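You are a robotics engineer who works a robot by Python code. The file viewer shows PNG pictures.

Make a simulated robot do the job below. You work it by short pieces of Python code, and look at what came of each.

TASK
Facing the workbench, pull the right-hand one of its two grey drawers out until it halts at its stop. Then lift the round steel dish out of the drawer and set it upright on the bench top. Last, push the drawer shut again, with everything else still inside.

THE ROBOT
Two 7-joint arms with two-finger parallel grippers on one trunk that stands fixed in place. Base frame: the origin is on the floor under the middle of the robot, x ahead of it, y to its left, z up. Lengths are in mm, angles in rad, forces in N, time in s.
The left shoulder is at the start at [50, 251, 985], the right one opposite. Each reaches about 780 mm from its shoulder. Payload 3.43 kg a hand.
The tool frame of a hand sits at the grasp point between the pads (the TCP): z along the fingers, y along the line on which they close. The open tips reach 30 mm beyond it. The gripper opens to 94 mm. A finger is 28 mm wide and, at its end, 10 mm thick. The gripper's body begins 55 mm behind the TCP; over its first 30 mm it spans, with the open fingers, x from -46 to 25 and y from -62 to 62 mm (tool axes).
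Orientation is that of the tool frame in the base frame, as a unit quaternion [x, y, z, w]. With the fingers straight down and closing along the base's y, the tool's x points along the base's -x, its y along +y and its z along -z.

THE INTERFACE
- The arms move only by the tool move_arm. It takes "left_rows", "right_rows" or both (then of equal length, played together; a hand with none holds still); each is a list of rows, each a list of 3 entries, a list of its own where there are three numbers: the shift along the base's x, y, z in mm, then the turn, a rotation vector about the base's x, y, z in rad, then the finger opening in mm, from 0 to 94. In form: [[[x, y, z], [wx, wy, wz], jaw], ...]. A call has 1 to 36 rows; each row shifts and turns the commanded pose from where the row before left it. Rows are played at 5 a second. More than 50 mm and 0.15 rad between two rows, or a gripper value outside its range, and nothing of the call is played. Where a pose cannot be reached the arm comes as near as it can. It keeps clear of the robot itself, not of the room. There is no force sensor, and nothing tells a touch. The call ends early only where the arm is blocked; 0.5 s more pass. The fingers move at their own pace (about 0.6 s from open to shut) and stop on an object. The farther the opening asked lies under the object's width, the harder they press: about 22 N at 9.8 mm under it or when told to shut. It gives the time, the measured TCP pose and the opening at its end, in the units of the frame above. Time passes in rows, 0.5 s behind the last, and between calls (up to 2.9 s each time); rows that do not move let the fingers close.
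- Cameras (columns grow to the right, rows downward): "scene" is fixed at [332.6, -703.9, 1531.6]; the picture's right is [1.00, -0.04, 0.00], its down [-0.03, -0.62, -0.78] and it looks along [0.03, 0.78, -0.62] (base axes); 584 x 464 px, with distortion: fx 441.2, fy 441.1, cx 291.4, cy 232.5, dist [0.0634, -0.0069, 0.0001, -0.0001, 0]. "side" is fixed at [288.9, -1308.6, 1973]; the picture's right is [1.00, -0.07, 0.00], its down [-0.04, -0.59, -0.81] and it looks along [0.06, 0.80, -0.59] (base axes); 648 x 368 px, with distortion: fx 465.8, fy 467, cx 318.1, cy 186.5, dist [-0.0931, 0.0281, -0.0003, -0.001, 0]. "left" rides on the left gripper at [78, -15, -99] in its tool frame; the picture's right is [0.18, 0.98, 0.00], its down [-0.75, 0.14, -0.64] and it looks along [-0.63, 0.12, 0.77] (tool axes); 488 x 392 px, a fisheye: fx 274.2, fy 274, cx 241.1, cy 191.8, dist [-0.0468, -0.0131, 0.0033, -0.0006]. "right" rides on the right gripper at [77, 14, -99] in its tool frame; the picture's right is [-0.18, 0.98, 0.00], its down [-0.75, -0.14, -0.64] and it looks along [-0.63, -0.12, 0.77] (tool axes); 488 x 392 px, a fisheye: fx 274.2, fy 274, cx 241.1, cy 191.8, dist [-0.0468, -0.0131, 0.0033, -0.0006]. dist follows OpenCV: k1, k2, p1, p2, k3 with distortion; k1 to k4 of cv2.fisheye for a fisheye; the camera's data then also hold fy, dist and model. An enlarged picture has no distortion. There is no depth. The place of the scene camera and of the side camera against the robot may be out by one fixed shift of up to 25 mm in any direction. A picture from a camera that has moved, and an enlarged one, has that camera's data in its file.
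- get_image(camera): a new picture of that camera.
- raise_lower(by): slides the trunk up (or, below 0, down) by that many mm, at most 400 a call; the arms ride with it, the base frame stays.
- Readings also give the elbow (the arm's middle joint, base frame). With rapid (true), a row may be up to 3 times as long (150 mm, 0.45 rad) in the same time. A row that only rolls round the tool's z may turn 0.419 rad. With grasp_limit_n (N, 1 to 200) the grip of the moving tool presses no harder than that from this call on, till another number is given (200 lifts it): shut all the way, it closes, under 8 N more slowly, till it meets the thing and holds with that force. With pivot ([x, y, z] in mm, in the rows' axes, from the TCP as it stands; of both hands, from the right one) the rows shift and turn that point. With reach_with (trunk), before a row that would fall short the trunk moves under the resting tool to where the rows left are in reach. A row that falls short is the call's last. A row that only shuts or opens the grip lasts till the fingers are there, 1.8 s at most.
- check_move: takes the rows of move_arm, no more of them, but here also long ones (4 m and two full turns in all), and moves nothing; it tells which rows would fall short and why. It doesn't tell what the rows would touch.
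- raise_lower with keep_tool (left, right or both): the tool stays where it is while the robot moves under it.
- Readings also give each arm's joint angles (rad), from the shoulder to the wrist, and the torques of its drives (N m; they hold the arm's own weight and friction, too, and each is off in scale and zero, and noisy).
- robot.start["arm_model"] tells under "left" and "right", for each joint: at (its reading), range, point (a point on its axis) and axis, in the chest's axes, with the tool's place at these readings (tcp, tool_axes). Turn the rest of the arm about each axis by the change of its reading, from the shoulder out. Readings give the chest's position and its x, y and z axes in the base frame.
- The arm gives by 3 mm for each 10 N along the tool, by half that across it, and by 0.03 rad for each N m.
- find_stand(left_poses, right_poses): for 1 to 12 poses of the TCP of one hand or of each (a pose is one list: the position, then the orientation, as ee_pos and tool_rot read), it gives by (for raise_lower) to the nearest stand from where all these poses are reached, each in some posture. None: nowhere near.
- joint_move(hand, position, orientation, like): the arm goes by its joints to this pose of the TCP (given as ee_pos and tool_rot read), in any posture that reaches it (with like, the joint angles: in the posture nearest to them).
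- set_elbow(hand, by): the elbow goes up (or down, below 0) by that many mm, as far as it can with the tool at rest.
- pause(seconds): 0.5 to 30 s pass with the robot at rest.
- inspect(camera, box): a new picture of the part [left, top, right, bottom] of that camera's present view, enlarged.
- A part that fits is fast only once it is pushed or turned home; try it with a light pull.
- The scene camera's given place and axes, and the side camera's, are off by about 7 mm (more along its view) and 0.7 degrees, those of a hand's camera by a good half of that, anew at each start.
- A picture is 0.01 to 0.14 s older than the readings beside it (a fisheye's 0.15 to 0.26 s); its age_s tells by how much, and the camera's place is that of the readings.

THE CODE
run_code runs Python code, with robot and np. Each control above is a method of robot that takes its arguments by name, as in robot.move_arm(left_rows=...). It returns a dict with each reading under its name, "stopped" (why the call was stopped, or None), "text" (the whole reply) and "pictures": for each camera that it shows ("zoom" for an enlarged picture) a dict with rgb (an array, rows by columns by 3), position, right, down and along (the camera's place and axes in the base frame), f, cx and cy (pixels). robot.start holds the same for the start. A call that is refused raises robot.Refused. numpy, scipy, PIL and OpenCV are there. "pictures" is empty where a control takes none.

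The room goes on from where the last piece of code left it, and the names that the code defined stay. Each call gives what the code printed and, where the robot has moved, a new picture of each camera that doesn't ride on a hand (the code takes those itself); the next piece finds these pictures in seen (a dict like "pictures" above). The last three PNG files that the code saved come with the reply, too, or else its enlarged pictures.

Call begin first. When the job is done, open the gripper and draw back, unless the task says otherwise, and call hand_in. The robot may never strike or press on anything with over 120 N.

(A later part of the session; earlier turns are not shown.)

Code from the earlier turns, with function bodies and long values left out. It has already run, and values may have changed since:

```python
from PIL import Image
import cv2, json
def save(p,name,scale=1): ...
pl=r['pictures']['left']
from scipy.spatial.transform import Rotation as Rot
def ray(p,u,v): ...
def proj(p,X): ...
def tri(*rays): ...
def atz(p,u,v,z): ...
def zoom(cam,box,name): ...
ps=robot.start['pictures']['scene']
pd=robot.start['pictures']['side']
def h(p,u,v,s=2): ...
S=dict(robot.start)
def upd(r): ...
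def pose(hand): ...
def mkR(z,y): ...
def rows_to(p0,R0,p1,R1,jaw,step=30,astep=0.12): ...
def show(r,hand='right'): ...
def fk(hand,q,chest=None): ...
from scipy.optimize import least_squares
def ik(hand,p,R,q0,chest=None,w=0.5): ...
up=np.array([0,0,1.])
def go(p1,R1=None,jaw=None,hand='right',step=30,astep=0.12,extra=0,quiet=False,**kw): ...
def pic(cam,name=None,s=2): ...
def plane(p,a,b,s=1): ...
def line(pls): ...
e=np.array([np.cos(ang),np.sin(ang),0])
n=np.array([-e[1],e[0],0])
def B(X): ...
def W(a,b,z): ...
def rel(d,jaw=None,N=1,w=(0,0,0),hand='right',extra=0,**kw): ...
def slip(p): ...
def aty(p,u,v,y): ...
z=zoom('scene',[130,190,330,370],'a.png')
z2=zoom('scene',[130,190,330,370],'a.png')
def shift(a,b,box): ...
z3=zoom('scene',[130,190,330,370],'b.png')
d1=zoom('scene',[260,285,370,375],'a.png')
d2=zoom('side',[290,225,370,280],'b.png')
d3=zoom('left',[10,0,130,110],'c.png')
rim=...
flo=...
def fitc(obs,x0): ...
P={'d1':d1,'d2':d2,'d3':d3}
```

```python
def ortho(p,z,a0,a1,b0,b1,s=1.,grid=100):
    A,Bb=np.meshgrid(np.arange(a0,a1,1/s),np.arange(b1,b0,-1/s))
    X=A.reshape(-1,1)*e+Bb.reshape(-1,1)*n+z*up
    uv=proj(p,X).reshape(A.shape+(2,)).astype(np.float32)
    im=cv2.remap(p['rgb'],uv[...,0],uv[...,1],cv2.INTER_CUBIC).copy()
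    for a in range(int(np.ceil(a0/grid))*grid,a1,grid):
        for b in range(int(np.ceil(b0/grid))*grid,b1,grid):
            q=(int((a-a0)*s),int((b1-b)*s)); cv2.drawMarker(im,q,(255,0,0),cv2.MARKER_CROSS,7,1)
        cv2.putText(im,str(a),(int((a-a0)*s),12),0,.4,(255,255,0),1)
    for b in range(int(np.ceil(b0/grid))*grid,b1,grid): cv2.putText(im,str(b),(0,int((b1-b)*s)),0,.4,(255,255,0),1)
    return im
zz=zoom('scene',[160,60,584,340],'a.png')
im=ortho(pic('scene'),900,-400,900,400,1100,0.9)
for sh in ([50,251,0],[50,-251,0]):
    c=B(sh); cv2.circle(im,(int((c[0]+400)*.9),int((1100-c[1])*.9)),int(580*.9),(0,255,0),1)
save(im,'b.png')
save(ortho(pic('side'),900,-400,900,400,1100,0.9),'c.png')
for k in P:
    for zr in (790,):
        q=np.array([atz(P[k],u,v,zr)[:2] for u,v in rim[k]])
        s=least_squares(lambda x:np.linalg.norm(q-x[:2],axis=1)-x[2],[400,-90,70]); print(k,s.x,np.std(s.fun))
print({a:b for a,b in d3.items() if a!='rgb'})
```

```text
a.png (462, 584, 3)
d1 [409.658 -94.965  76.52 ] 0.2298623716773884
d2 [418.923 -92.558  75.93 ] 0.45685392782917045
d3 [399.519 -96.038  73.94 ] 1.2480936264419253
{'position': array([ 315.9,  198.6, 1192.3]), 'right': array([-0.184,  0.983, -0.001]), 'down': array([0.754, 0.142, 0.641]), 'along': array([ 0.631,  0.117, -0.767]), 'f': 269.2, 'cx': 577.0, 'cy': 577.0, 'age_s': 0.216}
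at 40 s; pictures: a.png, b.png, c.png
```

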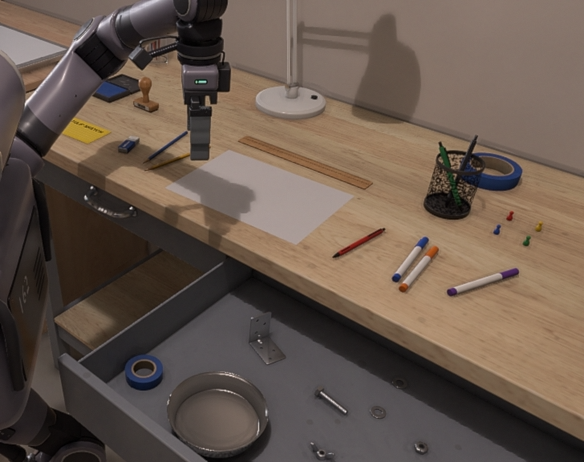

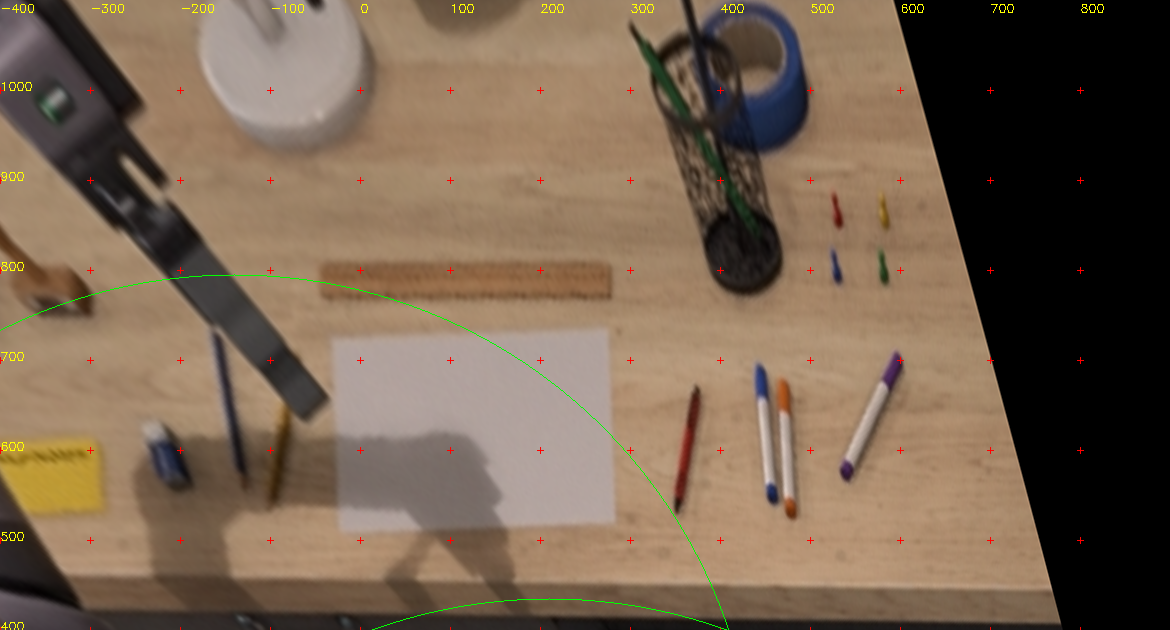

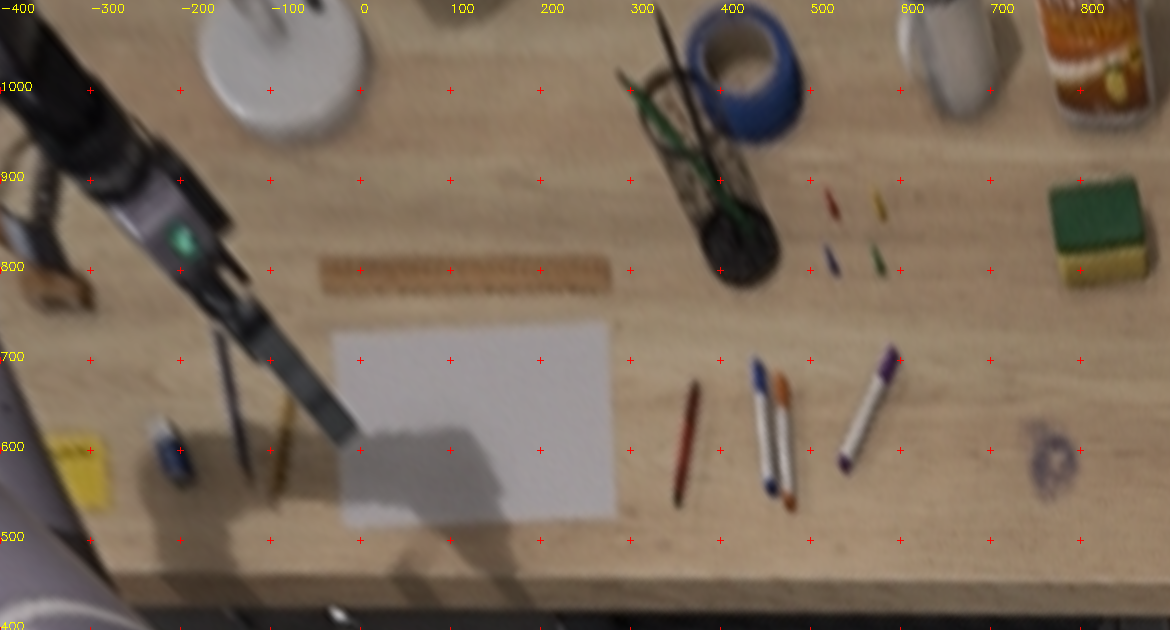

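```python
def gR(uang,tilt):
    u=np.array([np.cos(np.radians(uang)),np.sin(np.radians(uang)),0]); t=np.radians(tilt)
    return mkR(-up*np.cos(t)-u*np.sin(t),u),u
q=np.array(S['left_joint angles'])
C=np.array([405,-95,0.]);T=W(-150,840,0)
for nm,c,ua,zz_ in (('above',C,90,960),('pick',C,90,790),('lift',C,90,1020),('mid',W(150,560,0),140,1020),('over',T,200,1020),('place',T,200,935)):
    R,u=gR(ua,20); p=c+u*72+up*zz_
    q,er=ik('left',p,R,q); pts=fk('left',q)[2]; print(nm,p,q,round(er,2),'elbow',pts[3],'wrist',pts[5])
print('lamp head',B(tri(ray(ps,433,15),ray(pd,395,56))[0]),'lamp joint',B(tri(ray(ps,368,19),ray(pd,359,53))[0]))
t1=zoom('scene',[200,0,470,190],'a.png')
t2=zoom('side',[250,20,450,180],'b.png')
```

```text
above [405. -23. 960.] [ 1.998  0.281 -1.591  1.583  2.071 -1.325  1.311] 0.0 elbow [ 315.533  314.332 1104.235] wrist [ 404.973   41.992 1138.539]
pick [405. -23. 790.] [ 1.737  0.287 -1.813  1.721  1.77  -1.013  1.375] 0.0 elbow [ 337.785  316.545 1027.292] wrist [404.971  41.992 968.539]
lift [ 405.  -23. 1020.] [ 2.067  0.244 -1.506  1.452  2.137 -1.463  1.284] 0.0 elbow [ 307.57   303.603 1124.932] wrist [ 404.972   41.992 1198.538]
mid [ 443.311  342.306 1020.   ] [ 2.156  1.127 -1.606  1.652  1.918 -1.688  1.479] 0.0 elbow [ 172.016  511.208 1063.921] wrist [ 393.504  384.06  1198.538]
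over [ 411.657  681.319 1020.   ] [ 2.3    1.248 -1.753  0.847  1.423 -1.753  1.461] 0.0 elbow [ 136.667  527.059 1056.561] wrist [ 350.592  659.058 1198.537]
place [411.657 681.319 935.   ] [ 2.178  1.42  -1.82   1.078  1.485 -1.573  1.551] 0.0 elbow [ 105.097  542.408 1016.227] wrist [ 350.593  659.058 1113.538]
lamp head [ 116.93   989.312 1233.425] lamp joint [-119.512 1042.162 1177.778]
a.png (462, 584, 3)
b.png (372, 648, 3)
at 40 s; pictures: a.png, b.png
```

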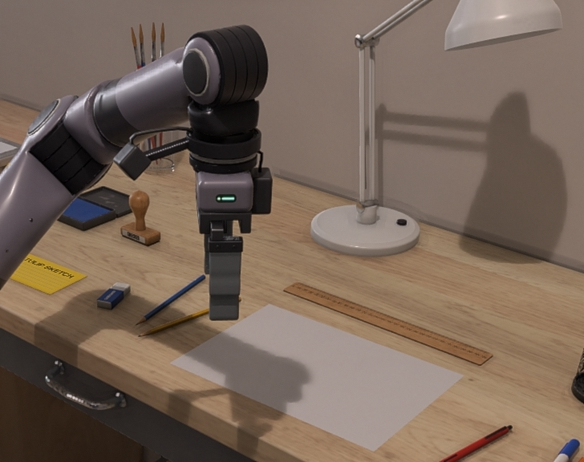

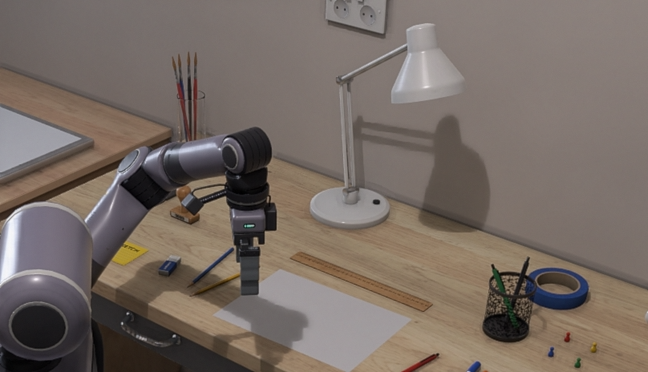

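```python
R,u=gR(200,20); p=T+u*72+up*1040
p0,R0=pose('left')
print(robot.check_move(left_rows=rows_to(p0,R0,p,R,94))['text'])
r=go(p,R,hand='left')
s1=pic('left','a.png')
save(ortho(s1,900,-450,200,500,1100,1.3),'b.png')
```

```text
every row is in reach
stopped: None | t 43.7 pos [411.6, 679.1, 1039.6] rot [0.806, -0.565, 0.1, -0.144] open 94.1 
  q [2.47, 1.183, -2.018, 0.784, 1.55, -1.726, 1.445] tau [6.23, -10.03, 3.31, 1.38, 0.26, 0.39, -0.34] elbow [136.6, 518.1, 1081.5] chest [0.1, -0.6, 983.9]
  err [-0.057 -2.219 -0.4  ] [ 0.15  -0.156 -0.045]
at 44 s; pictures: scene, side, a.png, b.png
```

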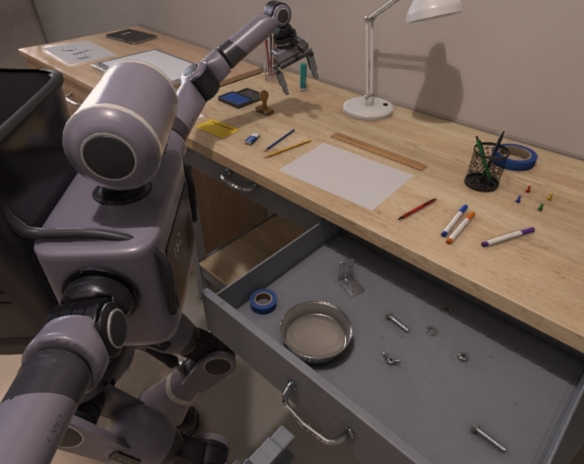

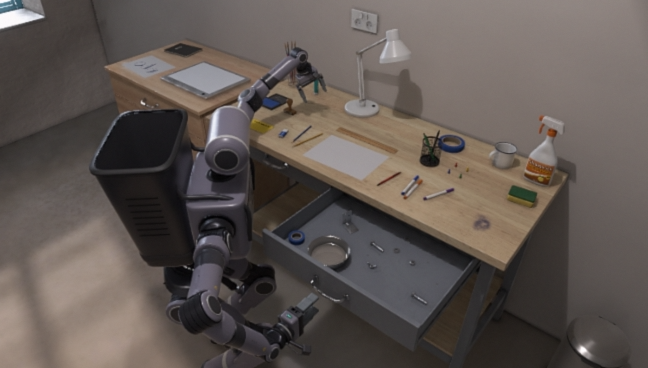

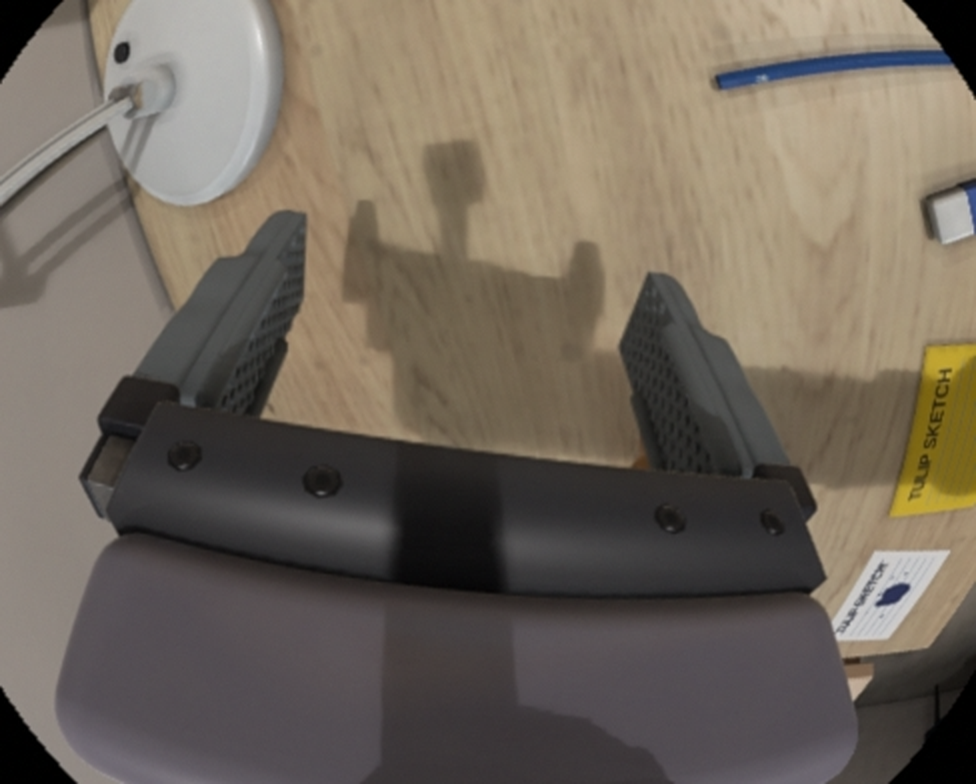

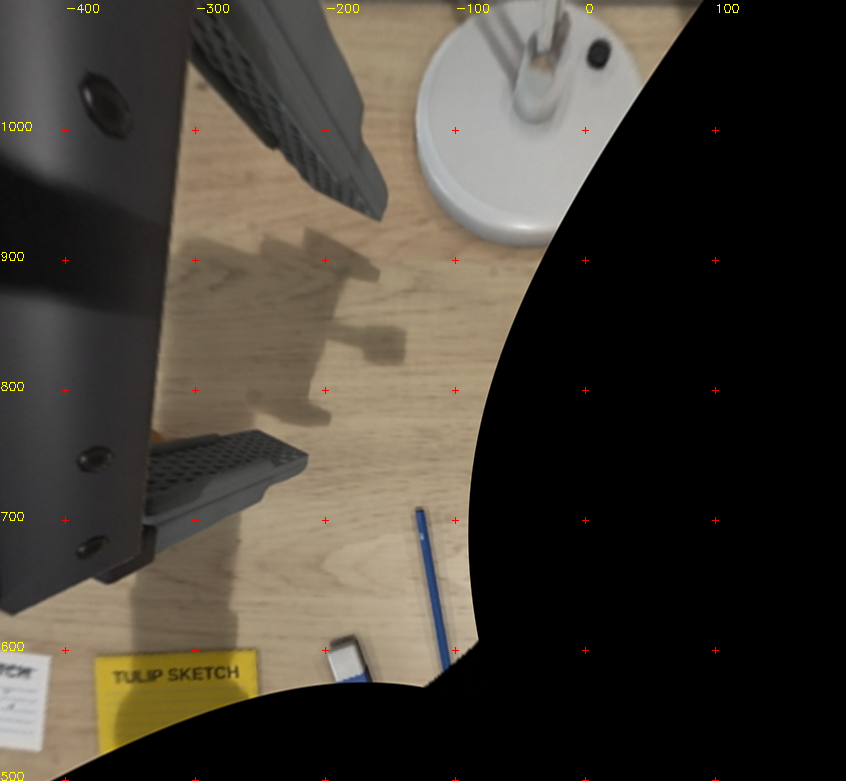

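```python
LV=[(s1,pose('left'))]
def lview(name=None):
    p=pic('left',name); LV.append((p,pose('left'))); return p
R,u=gR(200,20)
r=go(W(-60,720,1040),R,hand='left',quiet=True); s2=lview('a.png')
R,u=gR(140,10)
r=go(W(-20,620,1040),R,hand='left',quiet=True); s3=lview()
R,u=gR(90,0)
r=go(np.array([430,200,1030.]),R,hand='left',quiet=True); s4=lview()
r=go(np.array([450,-70,990.]),R,hand='left'); s5=lview('b.png')
```

```text
err [-1.417  2.596 -0.4  ] [ 0.15  -0.156 -0.045]
  err [ 1.196 -2.498 -0.8  ] [0.046 0.148 0.244]
  err [0.7 4.4 1.1] [ 0.344 -0.     0.   ]
stopped: None | t 52.1 pos [449.2, -73.9, 987.7] rot [-0.001, 1.0, 0.003, -0.001] open 94.1 
  q [2.114, -0.227, -1.758, 0.843, 2.166, -1.707, 1.061] tau [11.85, 4.67, 3.15, -1.51, 0.12, 0.05, -0.25] elbow [297.8, 163.2, 1130.7] chest [0.5, -0.1, 986.3]
  err [-0.8 -3.9 -2.3] [0.344 0.115 0.115]
at 52 s; pictures: scene, side, a.png, b.png
```

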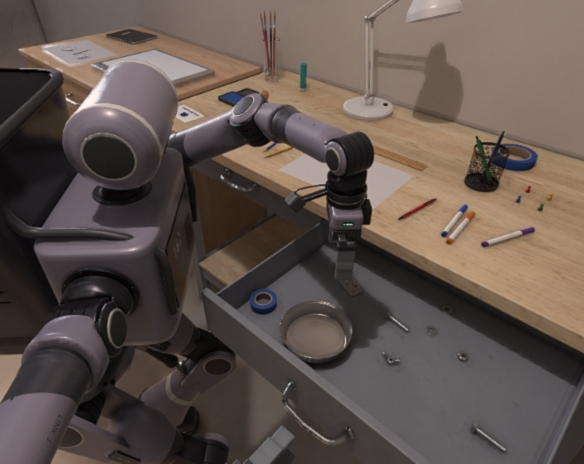

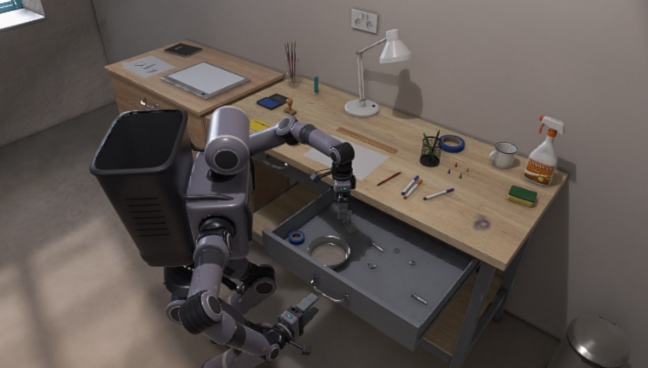

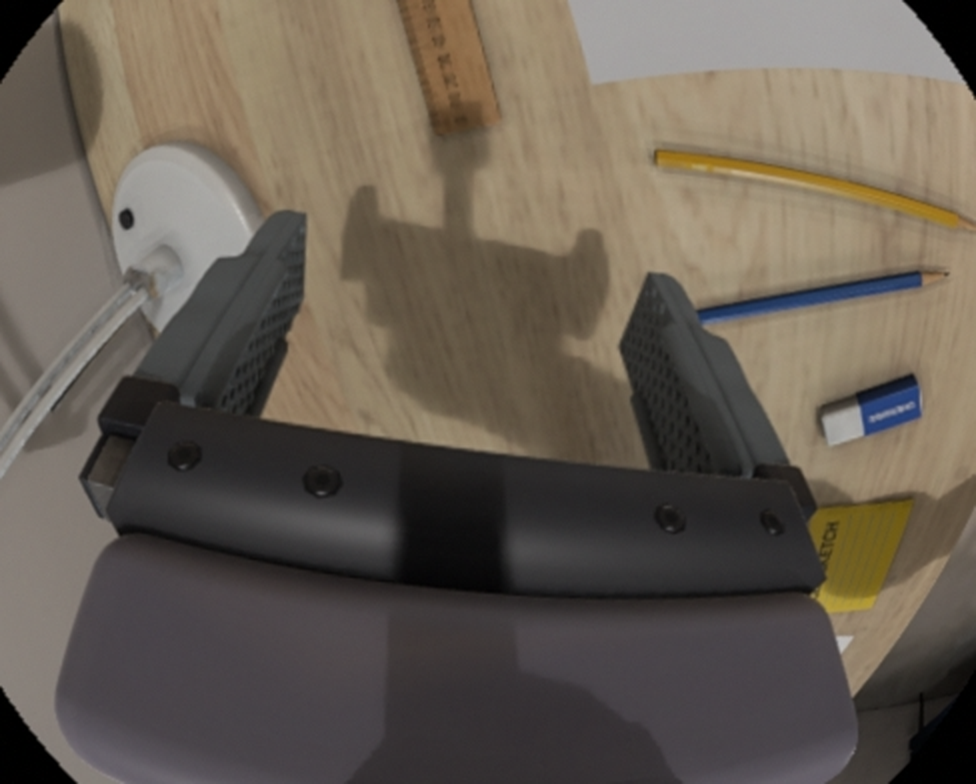

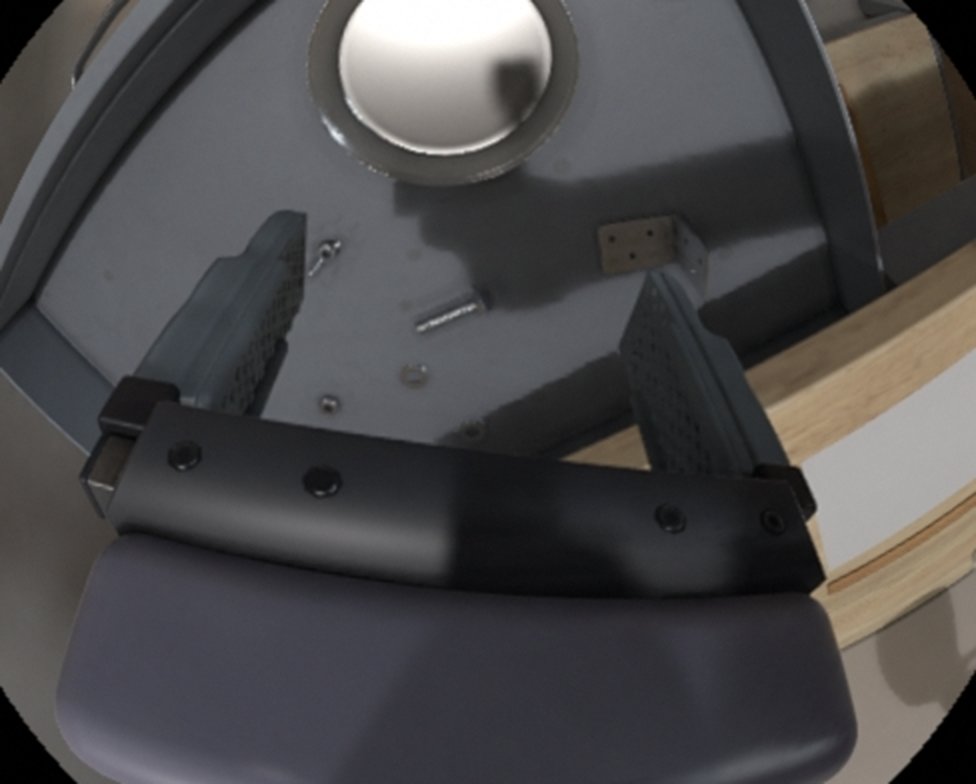

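```python
R,u=gR(90,0)
r=go(np.array([375,-100,930.]),R,hand='left'); s6=lview('a.png')
R,u=gR(90,20)
r=go(np.array([400,10,900.]),R,hand='left'); s7=lview('b.png')
```

```text
stopped: None | t 53.2 pos [376.3, -99.6, 933.0] rot [-0.002, 1.0, -0.002, -0.001] open 94.1 
  q [2.135, -0.176, -1.766, 1.26, 2.192, -1.484, 1.356] tau [9.62, 4.07, 4.1, -1.86, 0.17, 0.02, -0.27] elbow [297.5, 179.0, 1137.8] chest [-0.7, -0.2, 984.6]
  err [1.3 0.4 3. ] [-0.229  0.115  0.229]
stopped: None | t 54.5 pos [399.2, 10.0, 900.5] rot [0.002, 0.984, -0.178, 0.003] open 94.1 
  q [2.025, 0.401, -1.792, 1.778, 2.07, -1.114, 1.274] tau [11.0, 0.82, 5.12, -1.36, 0.3, 0.23, -0.27] elbow [307.3, 349.4, 1102.8] chest [-0.7, -0.4, 984.4]
  err [-0.8  0.   0.5] [-0.507 -0.378 -0.166]
at 54 s; pictures: scene, side, a.png, b.png
```

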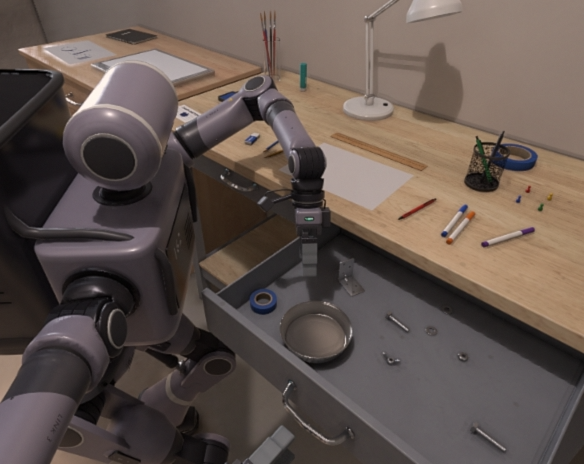

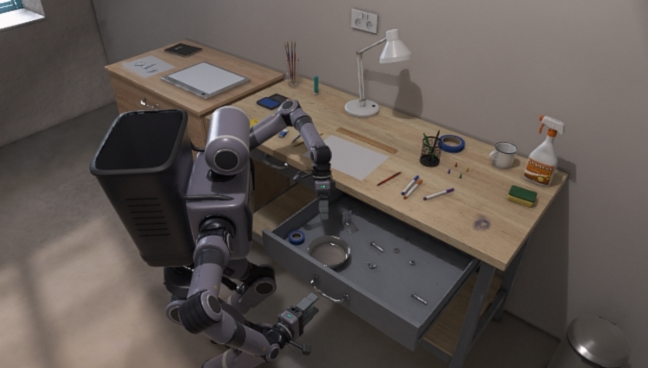

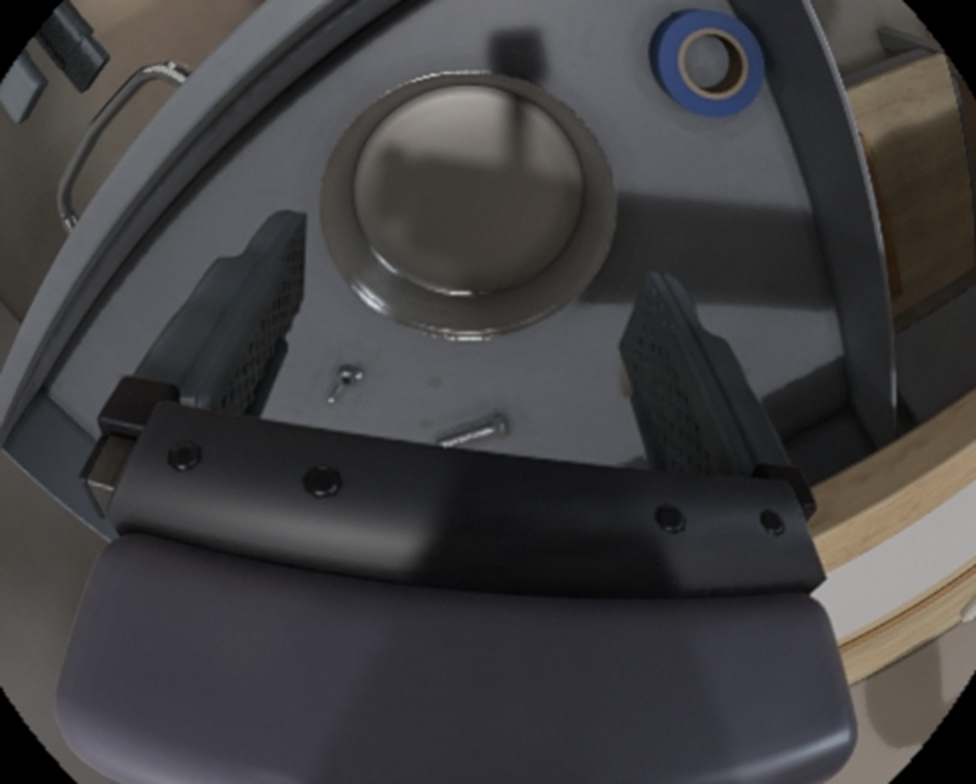

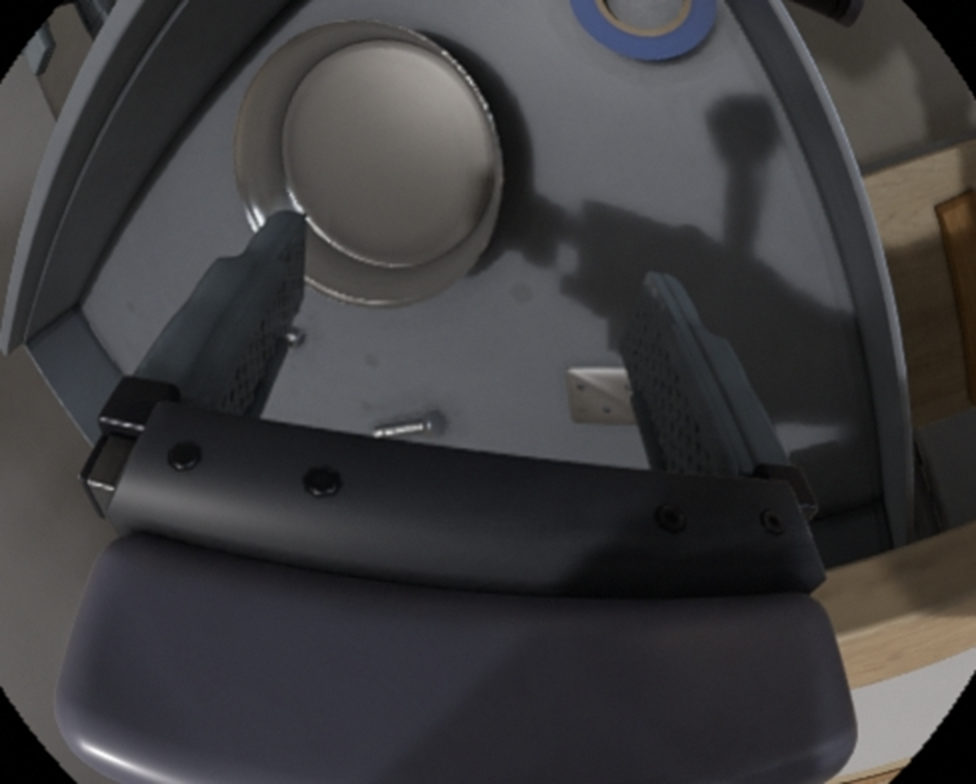

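```python
def hf(pts): return [((u+.5)/2-.5,(v+.5)/2-.5) for u,v in pts]
rimL=[(s5,hf([(307,60),(322,120),(370,167),(440,186),(510,170),(560,125),(578,60),(565,8),(322,8)])),
(s6,hf([(320,205),(338,140),(390,92),(465,71),(540,88),(595,135),(617,205),(600,270),(545,320),(470,340),(400,324),(345,275)])),
(s7,hf([(234,150),(250,85),(295,35),(355,20),(420,34),(475,85),(503,165),(490,240),(445,290),(385,306),(320,290),(248,215)]))]
floL=[(s5,hf([(340,60),(360,115),(440,154),(520,120),(551,55)])),
(s6,hf([(356,190),(385,115),(465,85),(550,115),(582,190),(550,260),(465,293),(385,262)])),
(s7,hf([(283,145),(310,72),(375,40),(450,72),(497,165),(465,240),(390,266),(320,232)]))]
for nm,D in (('rim',rimL),('floor',floL)):
    x,sd=fitc(D,[400,-90,790,70]); print(nm,x,sd)
    for pr_ in ((0,1),(1,2),(0,2)): print('   ',fitc([D[i] for i in pr_],[400,-90,790,70]))
print('bracket hole',tri(h(s5,612,239),h(s7,579,387)),tri(h(s5,633,256),h(s7,607,410)))
print('spot',tri(h(s5,415,254),h(s6,434,381),h(s7,371,359)), tri(h(s5,562,164),h(s7,521,292)))
# bench height by photo-consistency
def og(p,z,box):
    a0,a1,b0,b1=box
    A,Bb=np.meshgrid(np.arange(a0,a1,1.),np.arange(b1,b0,-1.))
    X=A.reshape(-1,1)*e+Bb.reshape(-1,1)*n+z*up
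    uv=proj(p,X).reshape(A.shape+(2,)).astype(np.float32)
    return cv2.remap(p['rgb'],uv[...,0],uv[...,1],cv2.INTER_CUBIC)
save(s3,'a.png',2); save(s4,'b.png',2)
print('pencil tip',tri(h(s2,948,273),h(pl,871,121)),'ytip',tri(h(s2,657,157),h(pl,858,317)),'card',tri(h(s1,926,346),h(s2,815,507)))
print('paper corner',tri(h(s2,592,83),h(pl,825,349)),'ruler',tri(h(s2,500,123),h(pl,843,381)))
print('lamp button',tri(h(s1,122,52),h(s2,126,218)))
```

```text
rim [ 404.402 -102.739  777.483   76.293] 2.393793330734671
    (array([ 407.469, -102.651,  761.923,   79.539]), np.float64(0.890063048625171))
    (array([ 403.557, -102.265,  778.667,   75.923]), np.float64(2.7031520677733734))
    (array([ 405.963, -102.256,  779.511,   76.246]), np.float64(1.305000606476143))
floor [ 404.505 -103.556  747.676   64.128] 2.9815857483468395
    (array([ 407.303, -103.589,  727.877,   67.226]), np.float64(0.9004107659003213))
    (array([ 404.465, -103.652,  747.61 ,   64.194]), np.float64(3.371083663981742))
    (array([ 406.338, -102.137,  751.695,   63.493]), np.float64(1.565921628826608))
bracket hole (array([510.133,  33.625, 740.271]), [1.3, 1.3]) (array([520.692,  54.259, 737.533]), [1.4, 1.4])
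spot (array([ 550.255, -101.845,  734.242]), [0.9, 4.2, 3.7]) (array([465.484, -14.196, 736.601]), [1.6, 1.6])
pencil tip (array([296.639, 453.851, 890.472]), [2.3, 2.3]) ytip (array([444.677, 525.096, 889.829]), [2.8, 2.8]) card (array([234.309, 606.812, 895.742]), [0.2, 0.2])
paper corner (array([487.193, 516.417, 881.875]), [4.1, 4.1]) ruler (array([512.37 , 559.01 , 883.449]), [3.6, 3.6])
lamp button (array([722.072, 738.926, 918.79 ]), [1.2, 1.2])
at 54 s; pictures: a.png, b.png
```

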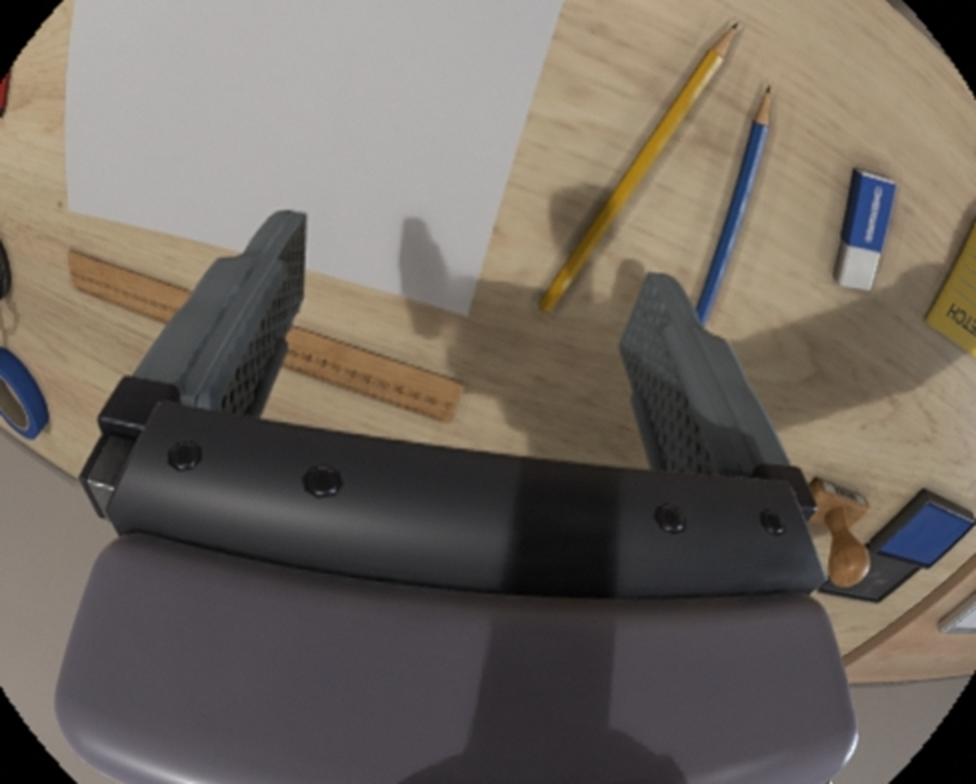

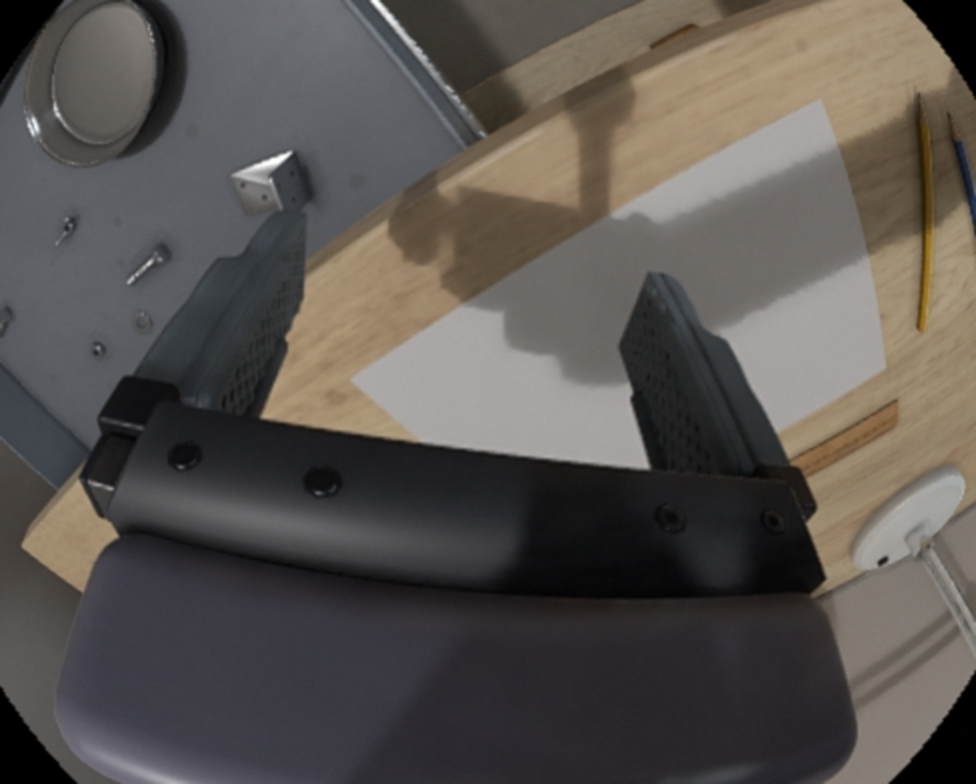

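```python
def sview(name=None):
    upd(robot.pause(seconds=0.8)); p=pic('left',name); p['pose']=pose('left'); return p
w1=sview()
print(np.abs(w1['rgb'].astype(int)-s7['rgb']).mean(), w1['position']-s7['position'], shift(s7,w1,(120,10,260,100)))
R,u=gR(90,0)
go(np.array([375,-100,930.]),R,hand='left',quiet=True); w2=sview()
R,u=gR(130,-5)
go(np.array([400,-60,930.]),R,hand='left',quiet=True); w3=sview()
R,u=gR(45,10)
go(np.array([380,-30,930.]),R,hand='left',quiet=True); w4=sview()
save(w1,'a.png',2);save(w3,'b.png',2);save(w4,'c.png',2)
print(shift(s6,w2,(150,20,320,180)),w2['position']-s6['position'])
```

```text
7.419860669677707 [ 0.4 -0.6 -0.3] ((-2.3026886698349927, -0.16320847679615014), 0.966211900593322)
  err [-1.7  1.7 -3.4] [ 0.     0.    -0.229]
  err [ 2.7 -0.5  3.9] [-0.002  0.357  0.399]
  err [ 0.1  0.8 -2.3] [-0.076 -0.031 -0.198]
((-0.7190962591382686, 9.797116273421594), 0.667506873872545) [-1.8  0.7 -6.1]
at 63 s; pictures: scene, side, a.png, b.png, c.png
```

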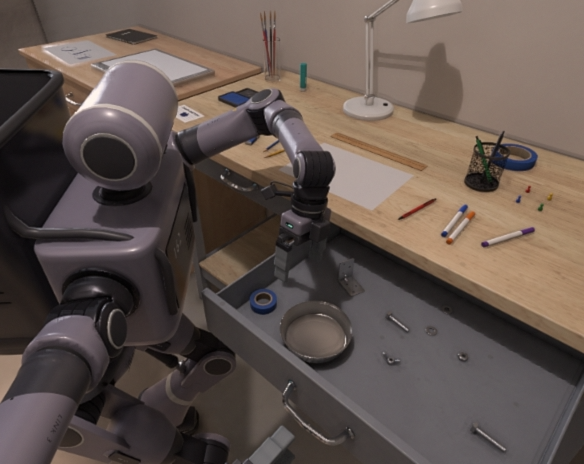

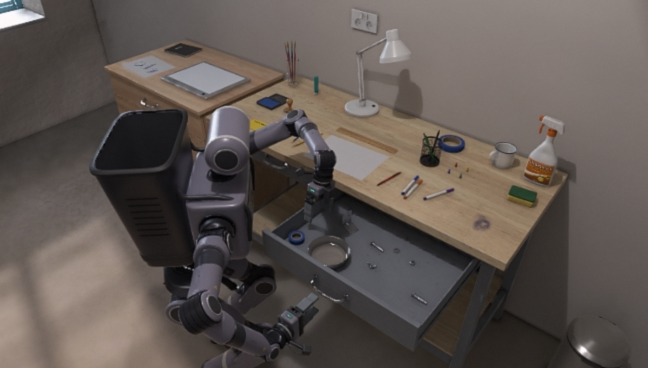

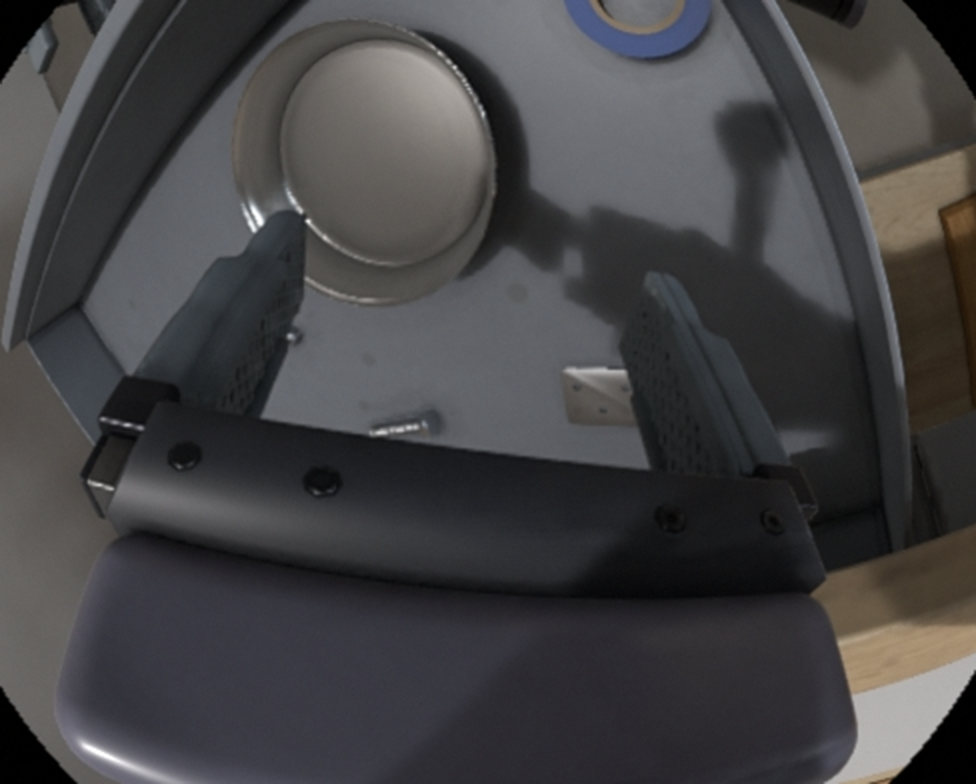

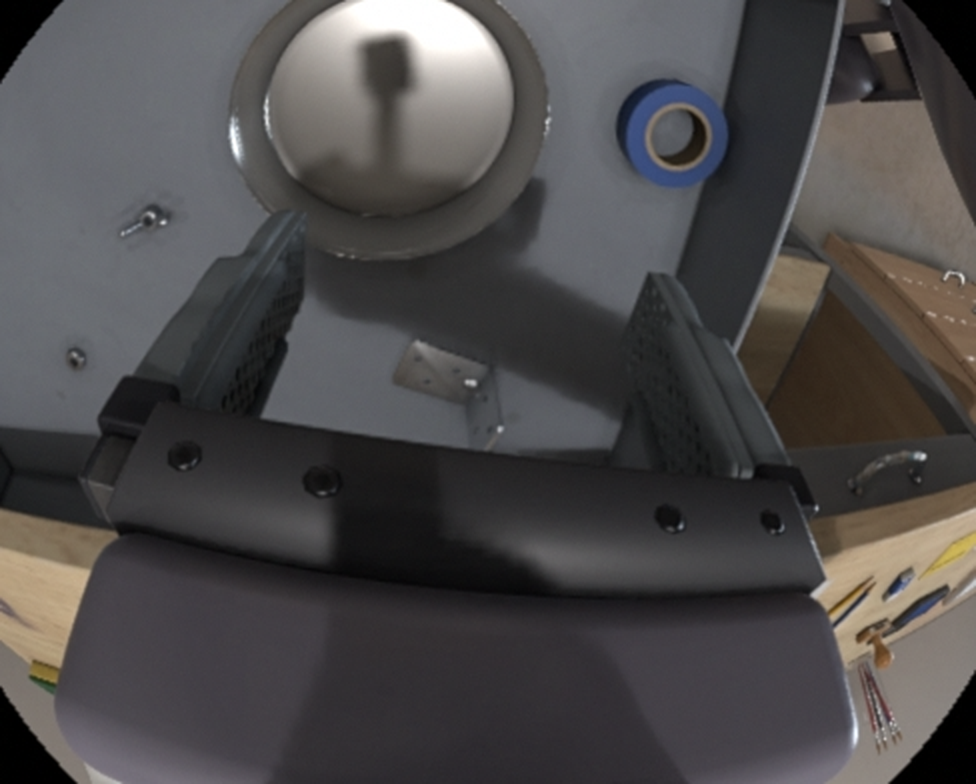

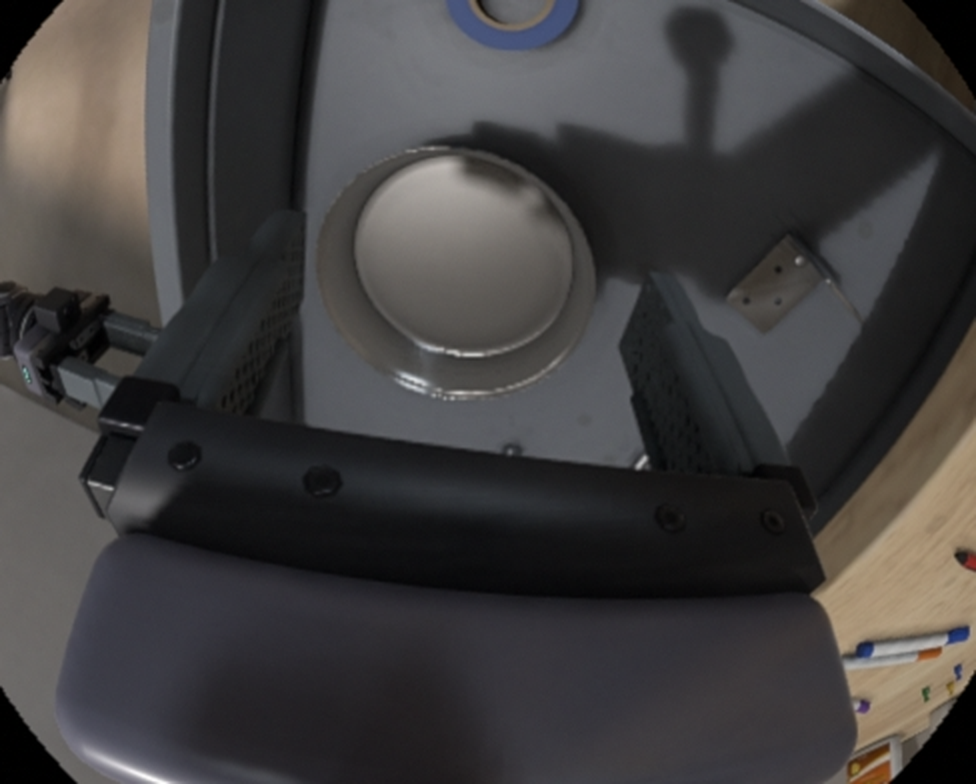

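```python
rimW=[(w1,hf([(232,150),(248,85),(292,34),(352,19),(416,33),(470,85),(496,165),(484,240),(440,290),(382,305),(320,289),(246,215)])),
(w3,hf([(229,125),(243,55),(285,5),(503,5),(538,55),(550,118),(520,195),(460,243),(378,260),(320,250),(255,198)])),
(w4,hf([(317,260),(335,200),(385,160),(440,146),(510,163),(570,212),(596,285),(575,345),(520,385),(450,398),(380,372),(332,318)]))]
floW=[(w1,hf([(280,145),(307,72),(372,40),(446,72),(491,165),(460,240),(388,265),(318,232)])),
(w3,hf([(266,110),(285,35),(330,3),(450,3),(497,45),(514,105),(475,185),(385,216),(300,183)])),
(w4,hf([(355,250),(385,180),(450,154),(530,185),(573,265),(540,330),(462,355),(385,320)]))]
for nm,D in (('rim',rimW),('floor',floW)):
    x,sd=fitc(D,[400,-90,790,70]); print(nm,x,sd)
    for pr_ in ((0,1),(1,2),(0,2)): print('   ',fitc([D[i] for i in pr_],[400,-90,790,70]))
print('bracket holes',tri(h(w1,576,388),h(w3,417,358),h(w4,746,302)),tri(h(w1,603,411),h(w3,429,381),h(w4,778,301)))
print('spot',tri(h(w1,368,359),h(w4,585,421)), tri(h(w1,518,292),h(w4,636,302)))
save(w2,'a.png',2)
```

```text
rim [ 406.527 -101.718  777.908   76.556] 2.602360989962308
    (array([ 407.322, -102.416,  780.834,   75.881]), np.float64(1.2640313628607862))
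    (array([ 407.934, -101.626,  771.315,   78.291]), np.float64(2.1039092025622805))
    (array([389.079, -75.539, 823.828,  61.355]), np.float64(0.923056277457709))
floor [ 407.763 -103.178  747.078   65.044] 2.740655173289035
    (array([ 408.661, -103.816,  750.818,   64.223]), np.float64(1.2034147182463926))
    (array([ 408.798, -103.193,  739.328,   66.698]), np.float64(2.2311613842183924))
    (array([387.17 , -71.988, 808.417,  49.809]), np.float64(0.9624768786658537))
bracket holes (array([514.561,  35.929, 735.495]), [3.2, 1.1, 4.1]) (array([522.319,  56.074, 736.618]), [3.3, 0.8, 4.0])
spot (array([508.986, -75.545, 788.059]), [1.6, 1.6]) (array([631.211, -71.353, 449.493]), [4.7, 4.7])
at 63 s; pictures: a.png
```

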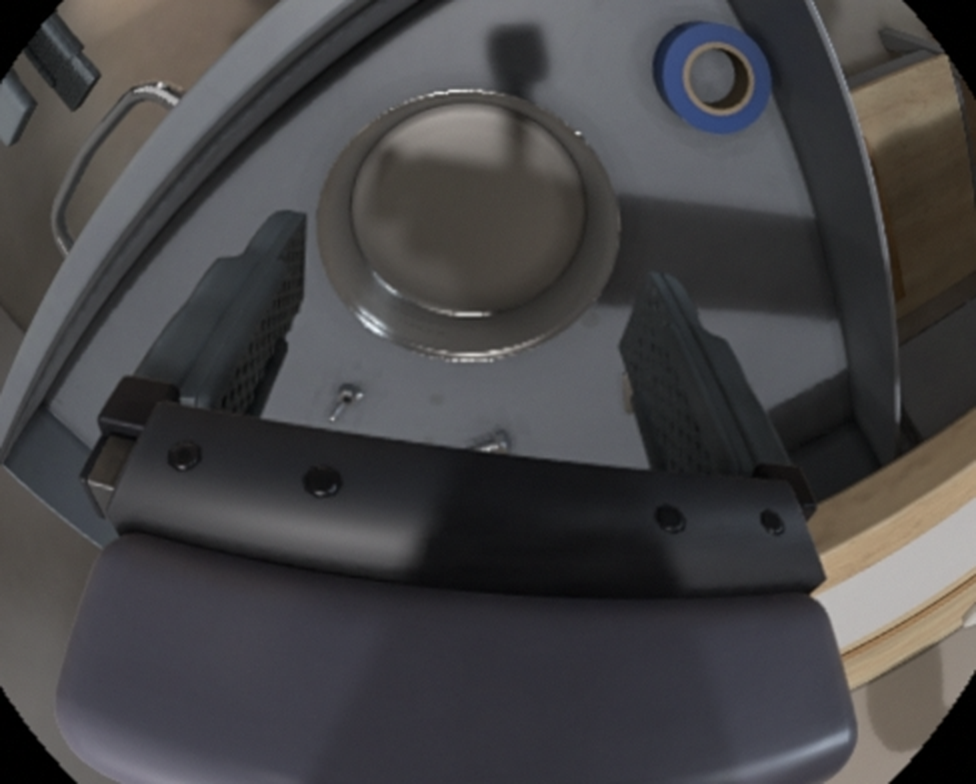

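```python
def corr(p,c):
    M=np.stack([p['right'],p['down'],p['along']],1); M2=M@Rot.from_rotvec(c[3:6]).as_matrix()
    q=dict(p); q['position']=p['position']+M@c[:3]; q['right'],q['down'],q['along']=M2.T; return q
def rays(p,pts): return np.array([ray(p,u,v)[1]@np.stack([p['right'],p['down'],p['along']],1) for u,v in pts])
rimW2=rimW+[(w2,hf([(316,222),(335,158),(388,110),(465,90),(540,107),(598,155),(621,225),(603,290),(545,342),(470,361),(398,344),(342,293)])),(d3,rim['d3'])]
floW2=floW+[(w2,hf([(351,210),(381,135),(465,102),(552,133),(586,210),(552,282),(467,315),(383,283)])),(d3,flo['d3'])]
PT={'h1':[(w1,(576,388)),(w3,(417,358)),(w4,(746,302))],'h2':[(w1,(603,411)),(w3,(429,381)),(w4,(778,301))],
'spot':[(w1,(368,359)),(w4,(585,421)),(w2,(436,399))],'spot2':[(w1,(518,292)),(w2,(590,318))],
'tape':[(w2,(718,79)),(w3,(678,136))],'nut':[(w1,(294,336)),(w2,(349,393)),(w3,(149,217)),(w4,(512,450))]}
CIRC=[[(p,rays(p,pts)) for p,pts in D] for D in (rimW2,floW2)]
PTR={k:[(p,rays(p,hf([uv]))[0]) for p,uv in v] for k,v in PT.items()}
def Mx(q): return np.stack([q['right'],q['down'],q['along']],1)
def resid(x,extra=None):
    c=x[:6]; o=[c[:3]/4*0.6,c[3:]/np.radians(.4)*0.6]
    for j,D in enumerate(CIRC):
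        z,rad=x[8+2*j],x[9+2*j]
        for p,rs in D:
            q=corr(p,c); d=rs@Mx(q).T; X=q['position']+d*((z-q['position'][2])/d[:,2])[:,None]
            o.append((np.linalg.norm(X[:,:2]-x[6:8],axis=1)-rad)*(0.5 if p is d3 else 1)*0.7)
    for k,v in PTR.items():
        rr=[(corr(p,c)['position'],Mx(corr(p,c))@d) for p,d in v]; X,_=tri(*rr)
        for oo,d in rr: o.append(np.cross(X-oo,d))
    return np.concatenate(o)
s=least_squares(resid,np.r_[np.zeros(6),405,-100,780,76,748,64],x_scale=np.r_[1,1,1,.004,.004,.004,1,1,1,1,1,1])
cL=s.x[:6]; print(s.x[:3],np.degrees(s.x[3:6]),s.x[6:],np.std(s.fun))
J=s.jac; print(np.sqrt(np.diag(np.linalg.inv(J.T@J)))*0.6)
for k,v in PTR.items(): print(k,tri(*[(corr(p,cL)['position'],Mx(corr(p,cL))@d) for p,d in v]))
pp,RR=w2['pose']
for q in (w2,corr(w2,cL)):
    print(proj(q,[pp+RR.apply(v) for v in [(14,-47,30),(14,47,30),(-14,-47,30),(-14,47,30)]])*2+.5)
```

```text
[2.534 1.997 0.199] [-0.805  0.452 -0.232] [410.115 -95.561 784.009  75.028 757.021  62.99 ] 0.6576170184679744
[0.827 1.207 1.405 0.003 0.003 0.002 0.4   0.387 0.917 0.315 0.898 0.288]
h1 (array([512.446,  40.154, 746.927]), [0.6, 0.4, 0.5])
h2 (array([519.544,  59.687, 748.518]), [0.7, 0.5, 0.5])
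spot (array([555.881, -93.538, 742.494]), [0.7, 0.4, 0.4])
spot2 (array([470.413,  -7.59 , 741.073]), [0.3, 0.3])
tape (array([300.761,   4.899, 772.526]), [0.4, 0.4])
nut (array([ 560.424, -155.676,  743.011]), [0.5, 1.4, 0.7, 1.9])
[[317.788 232.252]
 [659.048 289.801]
 [315.33  319.516]
 [627.031 366.925]]
[[305.477 217.436]
 [646.867 275.65 ]
 [303.209 304.737]
 [615.091 353.329]]
at 63 s; pictures: none, as the robot has not moved
```

```python
C=np.array([410.1,-95.6,0]); Rg,ug=gR(90,22); Pg=C+ug*76.5+up*789.8; zg=Rg.apply([0,0,1])
def fine(p,R,hand='left',tol=0.9,n_=3,jaw=None):
    for i in range(n_):
        p0,R0=pose(hand)
        if np.linalg.norm(p0-p)<tol and (R*R0.inv()).magnitude()<0.006: break
        go(p,R,hand=hand,quiet=True,extra=1,jaw=jaw)
go(Pg-zg*90,Rg,hand='left',jaw=32,step=20)
go(Pg-zg*35,Rg,hand='left',step=12,extra=1)
fine(Pg-zg*35,Rg)
w5=sview()
def overlay(p,name,c=None,cen=None,s=2,circ=((784,75),(757,63))):
    q=corr(p,cL if c is None else c); im=np.array(Image.fromarray(p['rgb']).resize((p['rgb'].shape[1]*s,p['rgb'].shape[0]*s),Image.LANCZOS))
    cen=C if cen is None else cen
    for z_,r_ in circ:
        t=np.linspace(0,2*np.pi,60); X=cen+np.stack([r_*np.cos(t),r_*np.sin(t),z_+0*t],1)
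        for u_,v_ in proj(q,X): cv2.circle(im,(int(round((u_+.5)*s-.5)),int(round((v_+.5)*s-.5))),1,(255,0,0),-1)
    save(im,name)
overlay(w5,'a.png')
k1=zoom('scene',[250,230,400,375],'b.png')
```

```text
stopped: None | t 65.2 pos [410.0, 12.7, 874.2] rot [0.001, 0.981, -0.192, 0.004] open 32.4 
  q [1.948, 0.422, -1.801, 1.773, 2.009, -1.068, 1.25] tau [11.31, 1.04, 5.04, -0.66, 0.2, 0.32, -0.27] elbow [312.9, 353.8, 1080.6] chest [0.3, 0.7, 983.0]
  err [-0.1   -1.915  0.953] [-0.148 -0.472 -0.025]
stopped: None | t 66.9 pos [410.6, -4.4, 820.6] rot [0.002, 0.981, -0.192, 0.0] open 32.4 
  q [1.855, 0.353, -1.868, 1.754, 1.913, -0.963, 1.286] tau [10.83, 0.4, 5.57, -0.48, 0.31, 0.25, -0.34] elbow [325.3, 335.0, 1058.8] chest [-0.9, -0.3, 985.9]
  err [ 0.5    1.589 -1.651] [-0.148 -0.044 -0.225]
  err [ 0.2   -1.411  0.549] [-0.013  0.381  0.159]
  err [-1.4    0.489  0.049] [-0.013 -0.112  0.022]
  err [0.5   0.189 1.449] [-0.013 -0.112  0.022]
b.png (462, 584, 3)
at 70 s; pictures: scene, side, a.png, b.png
```

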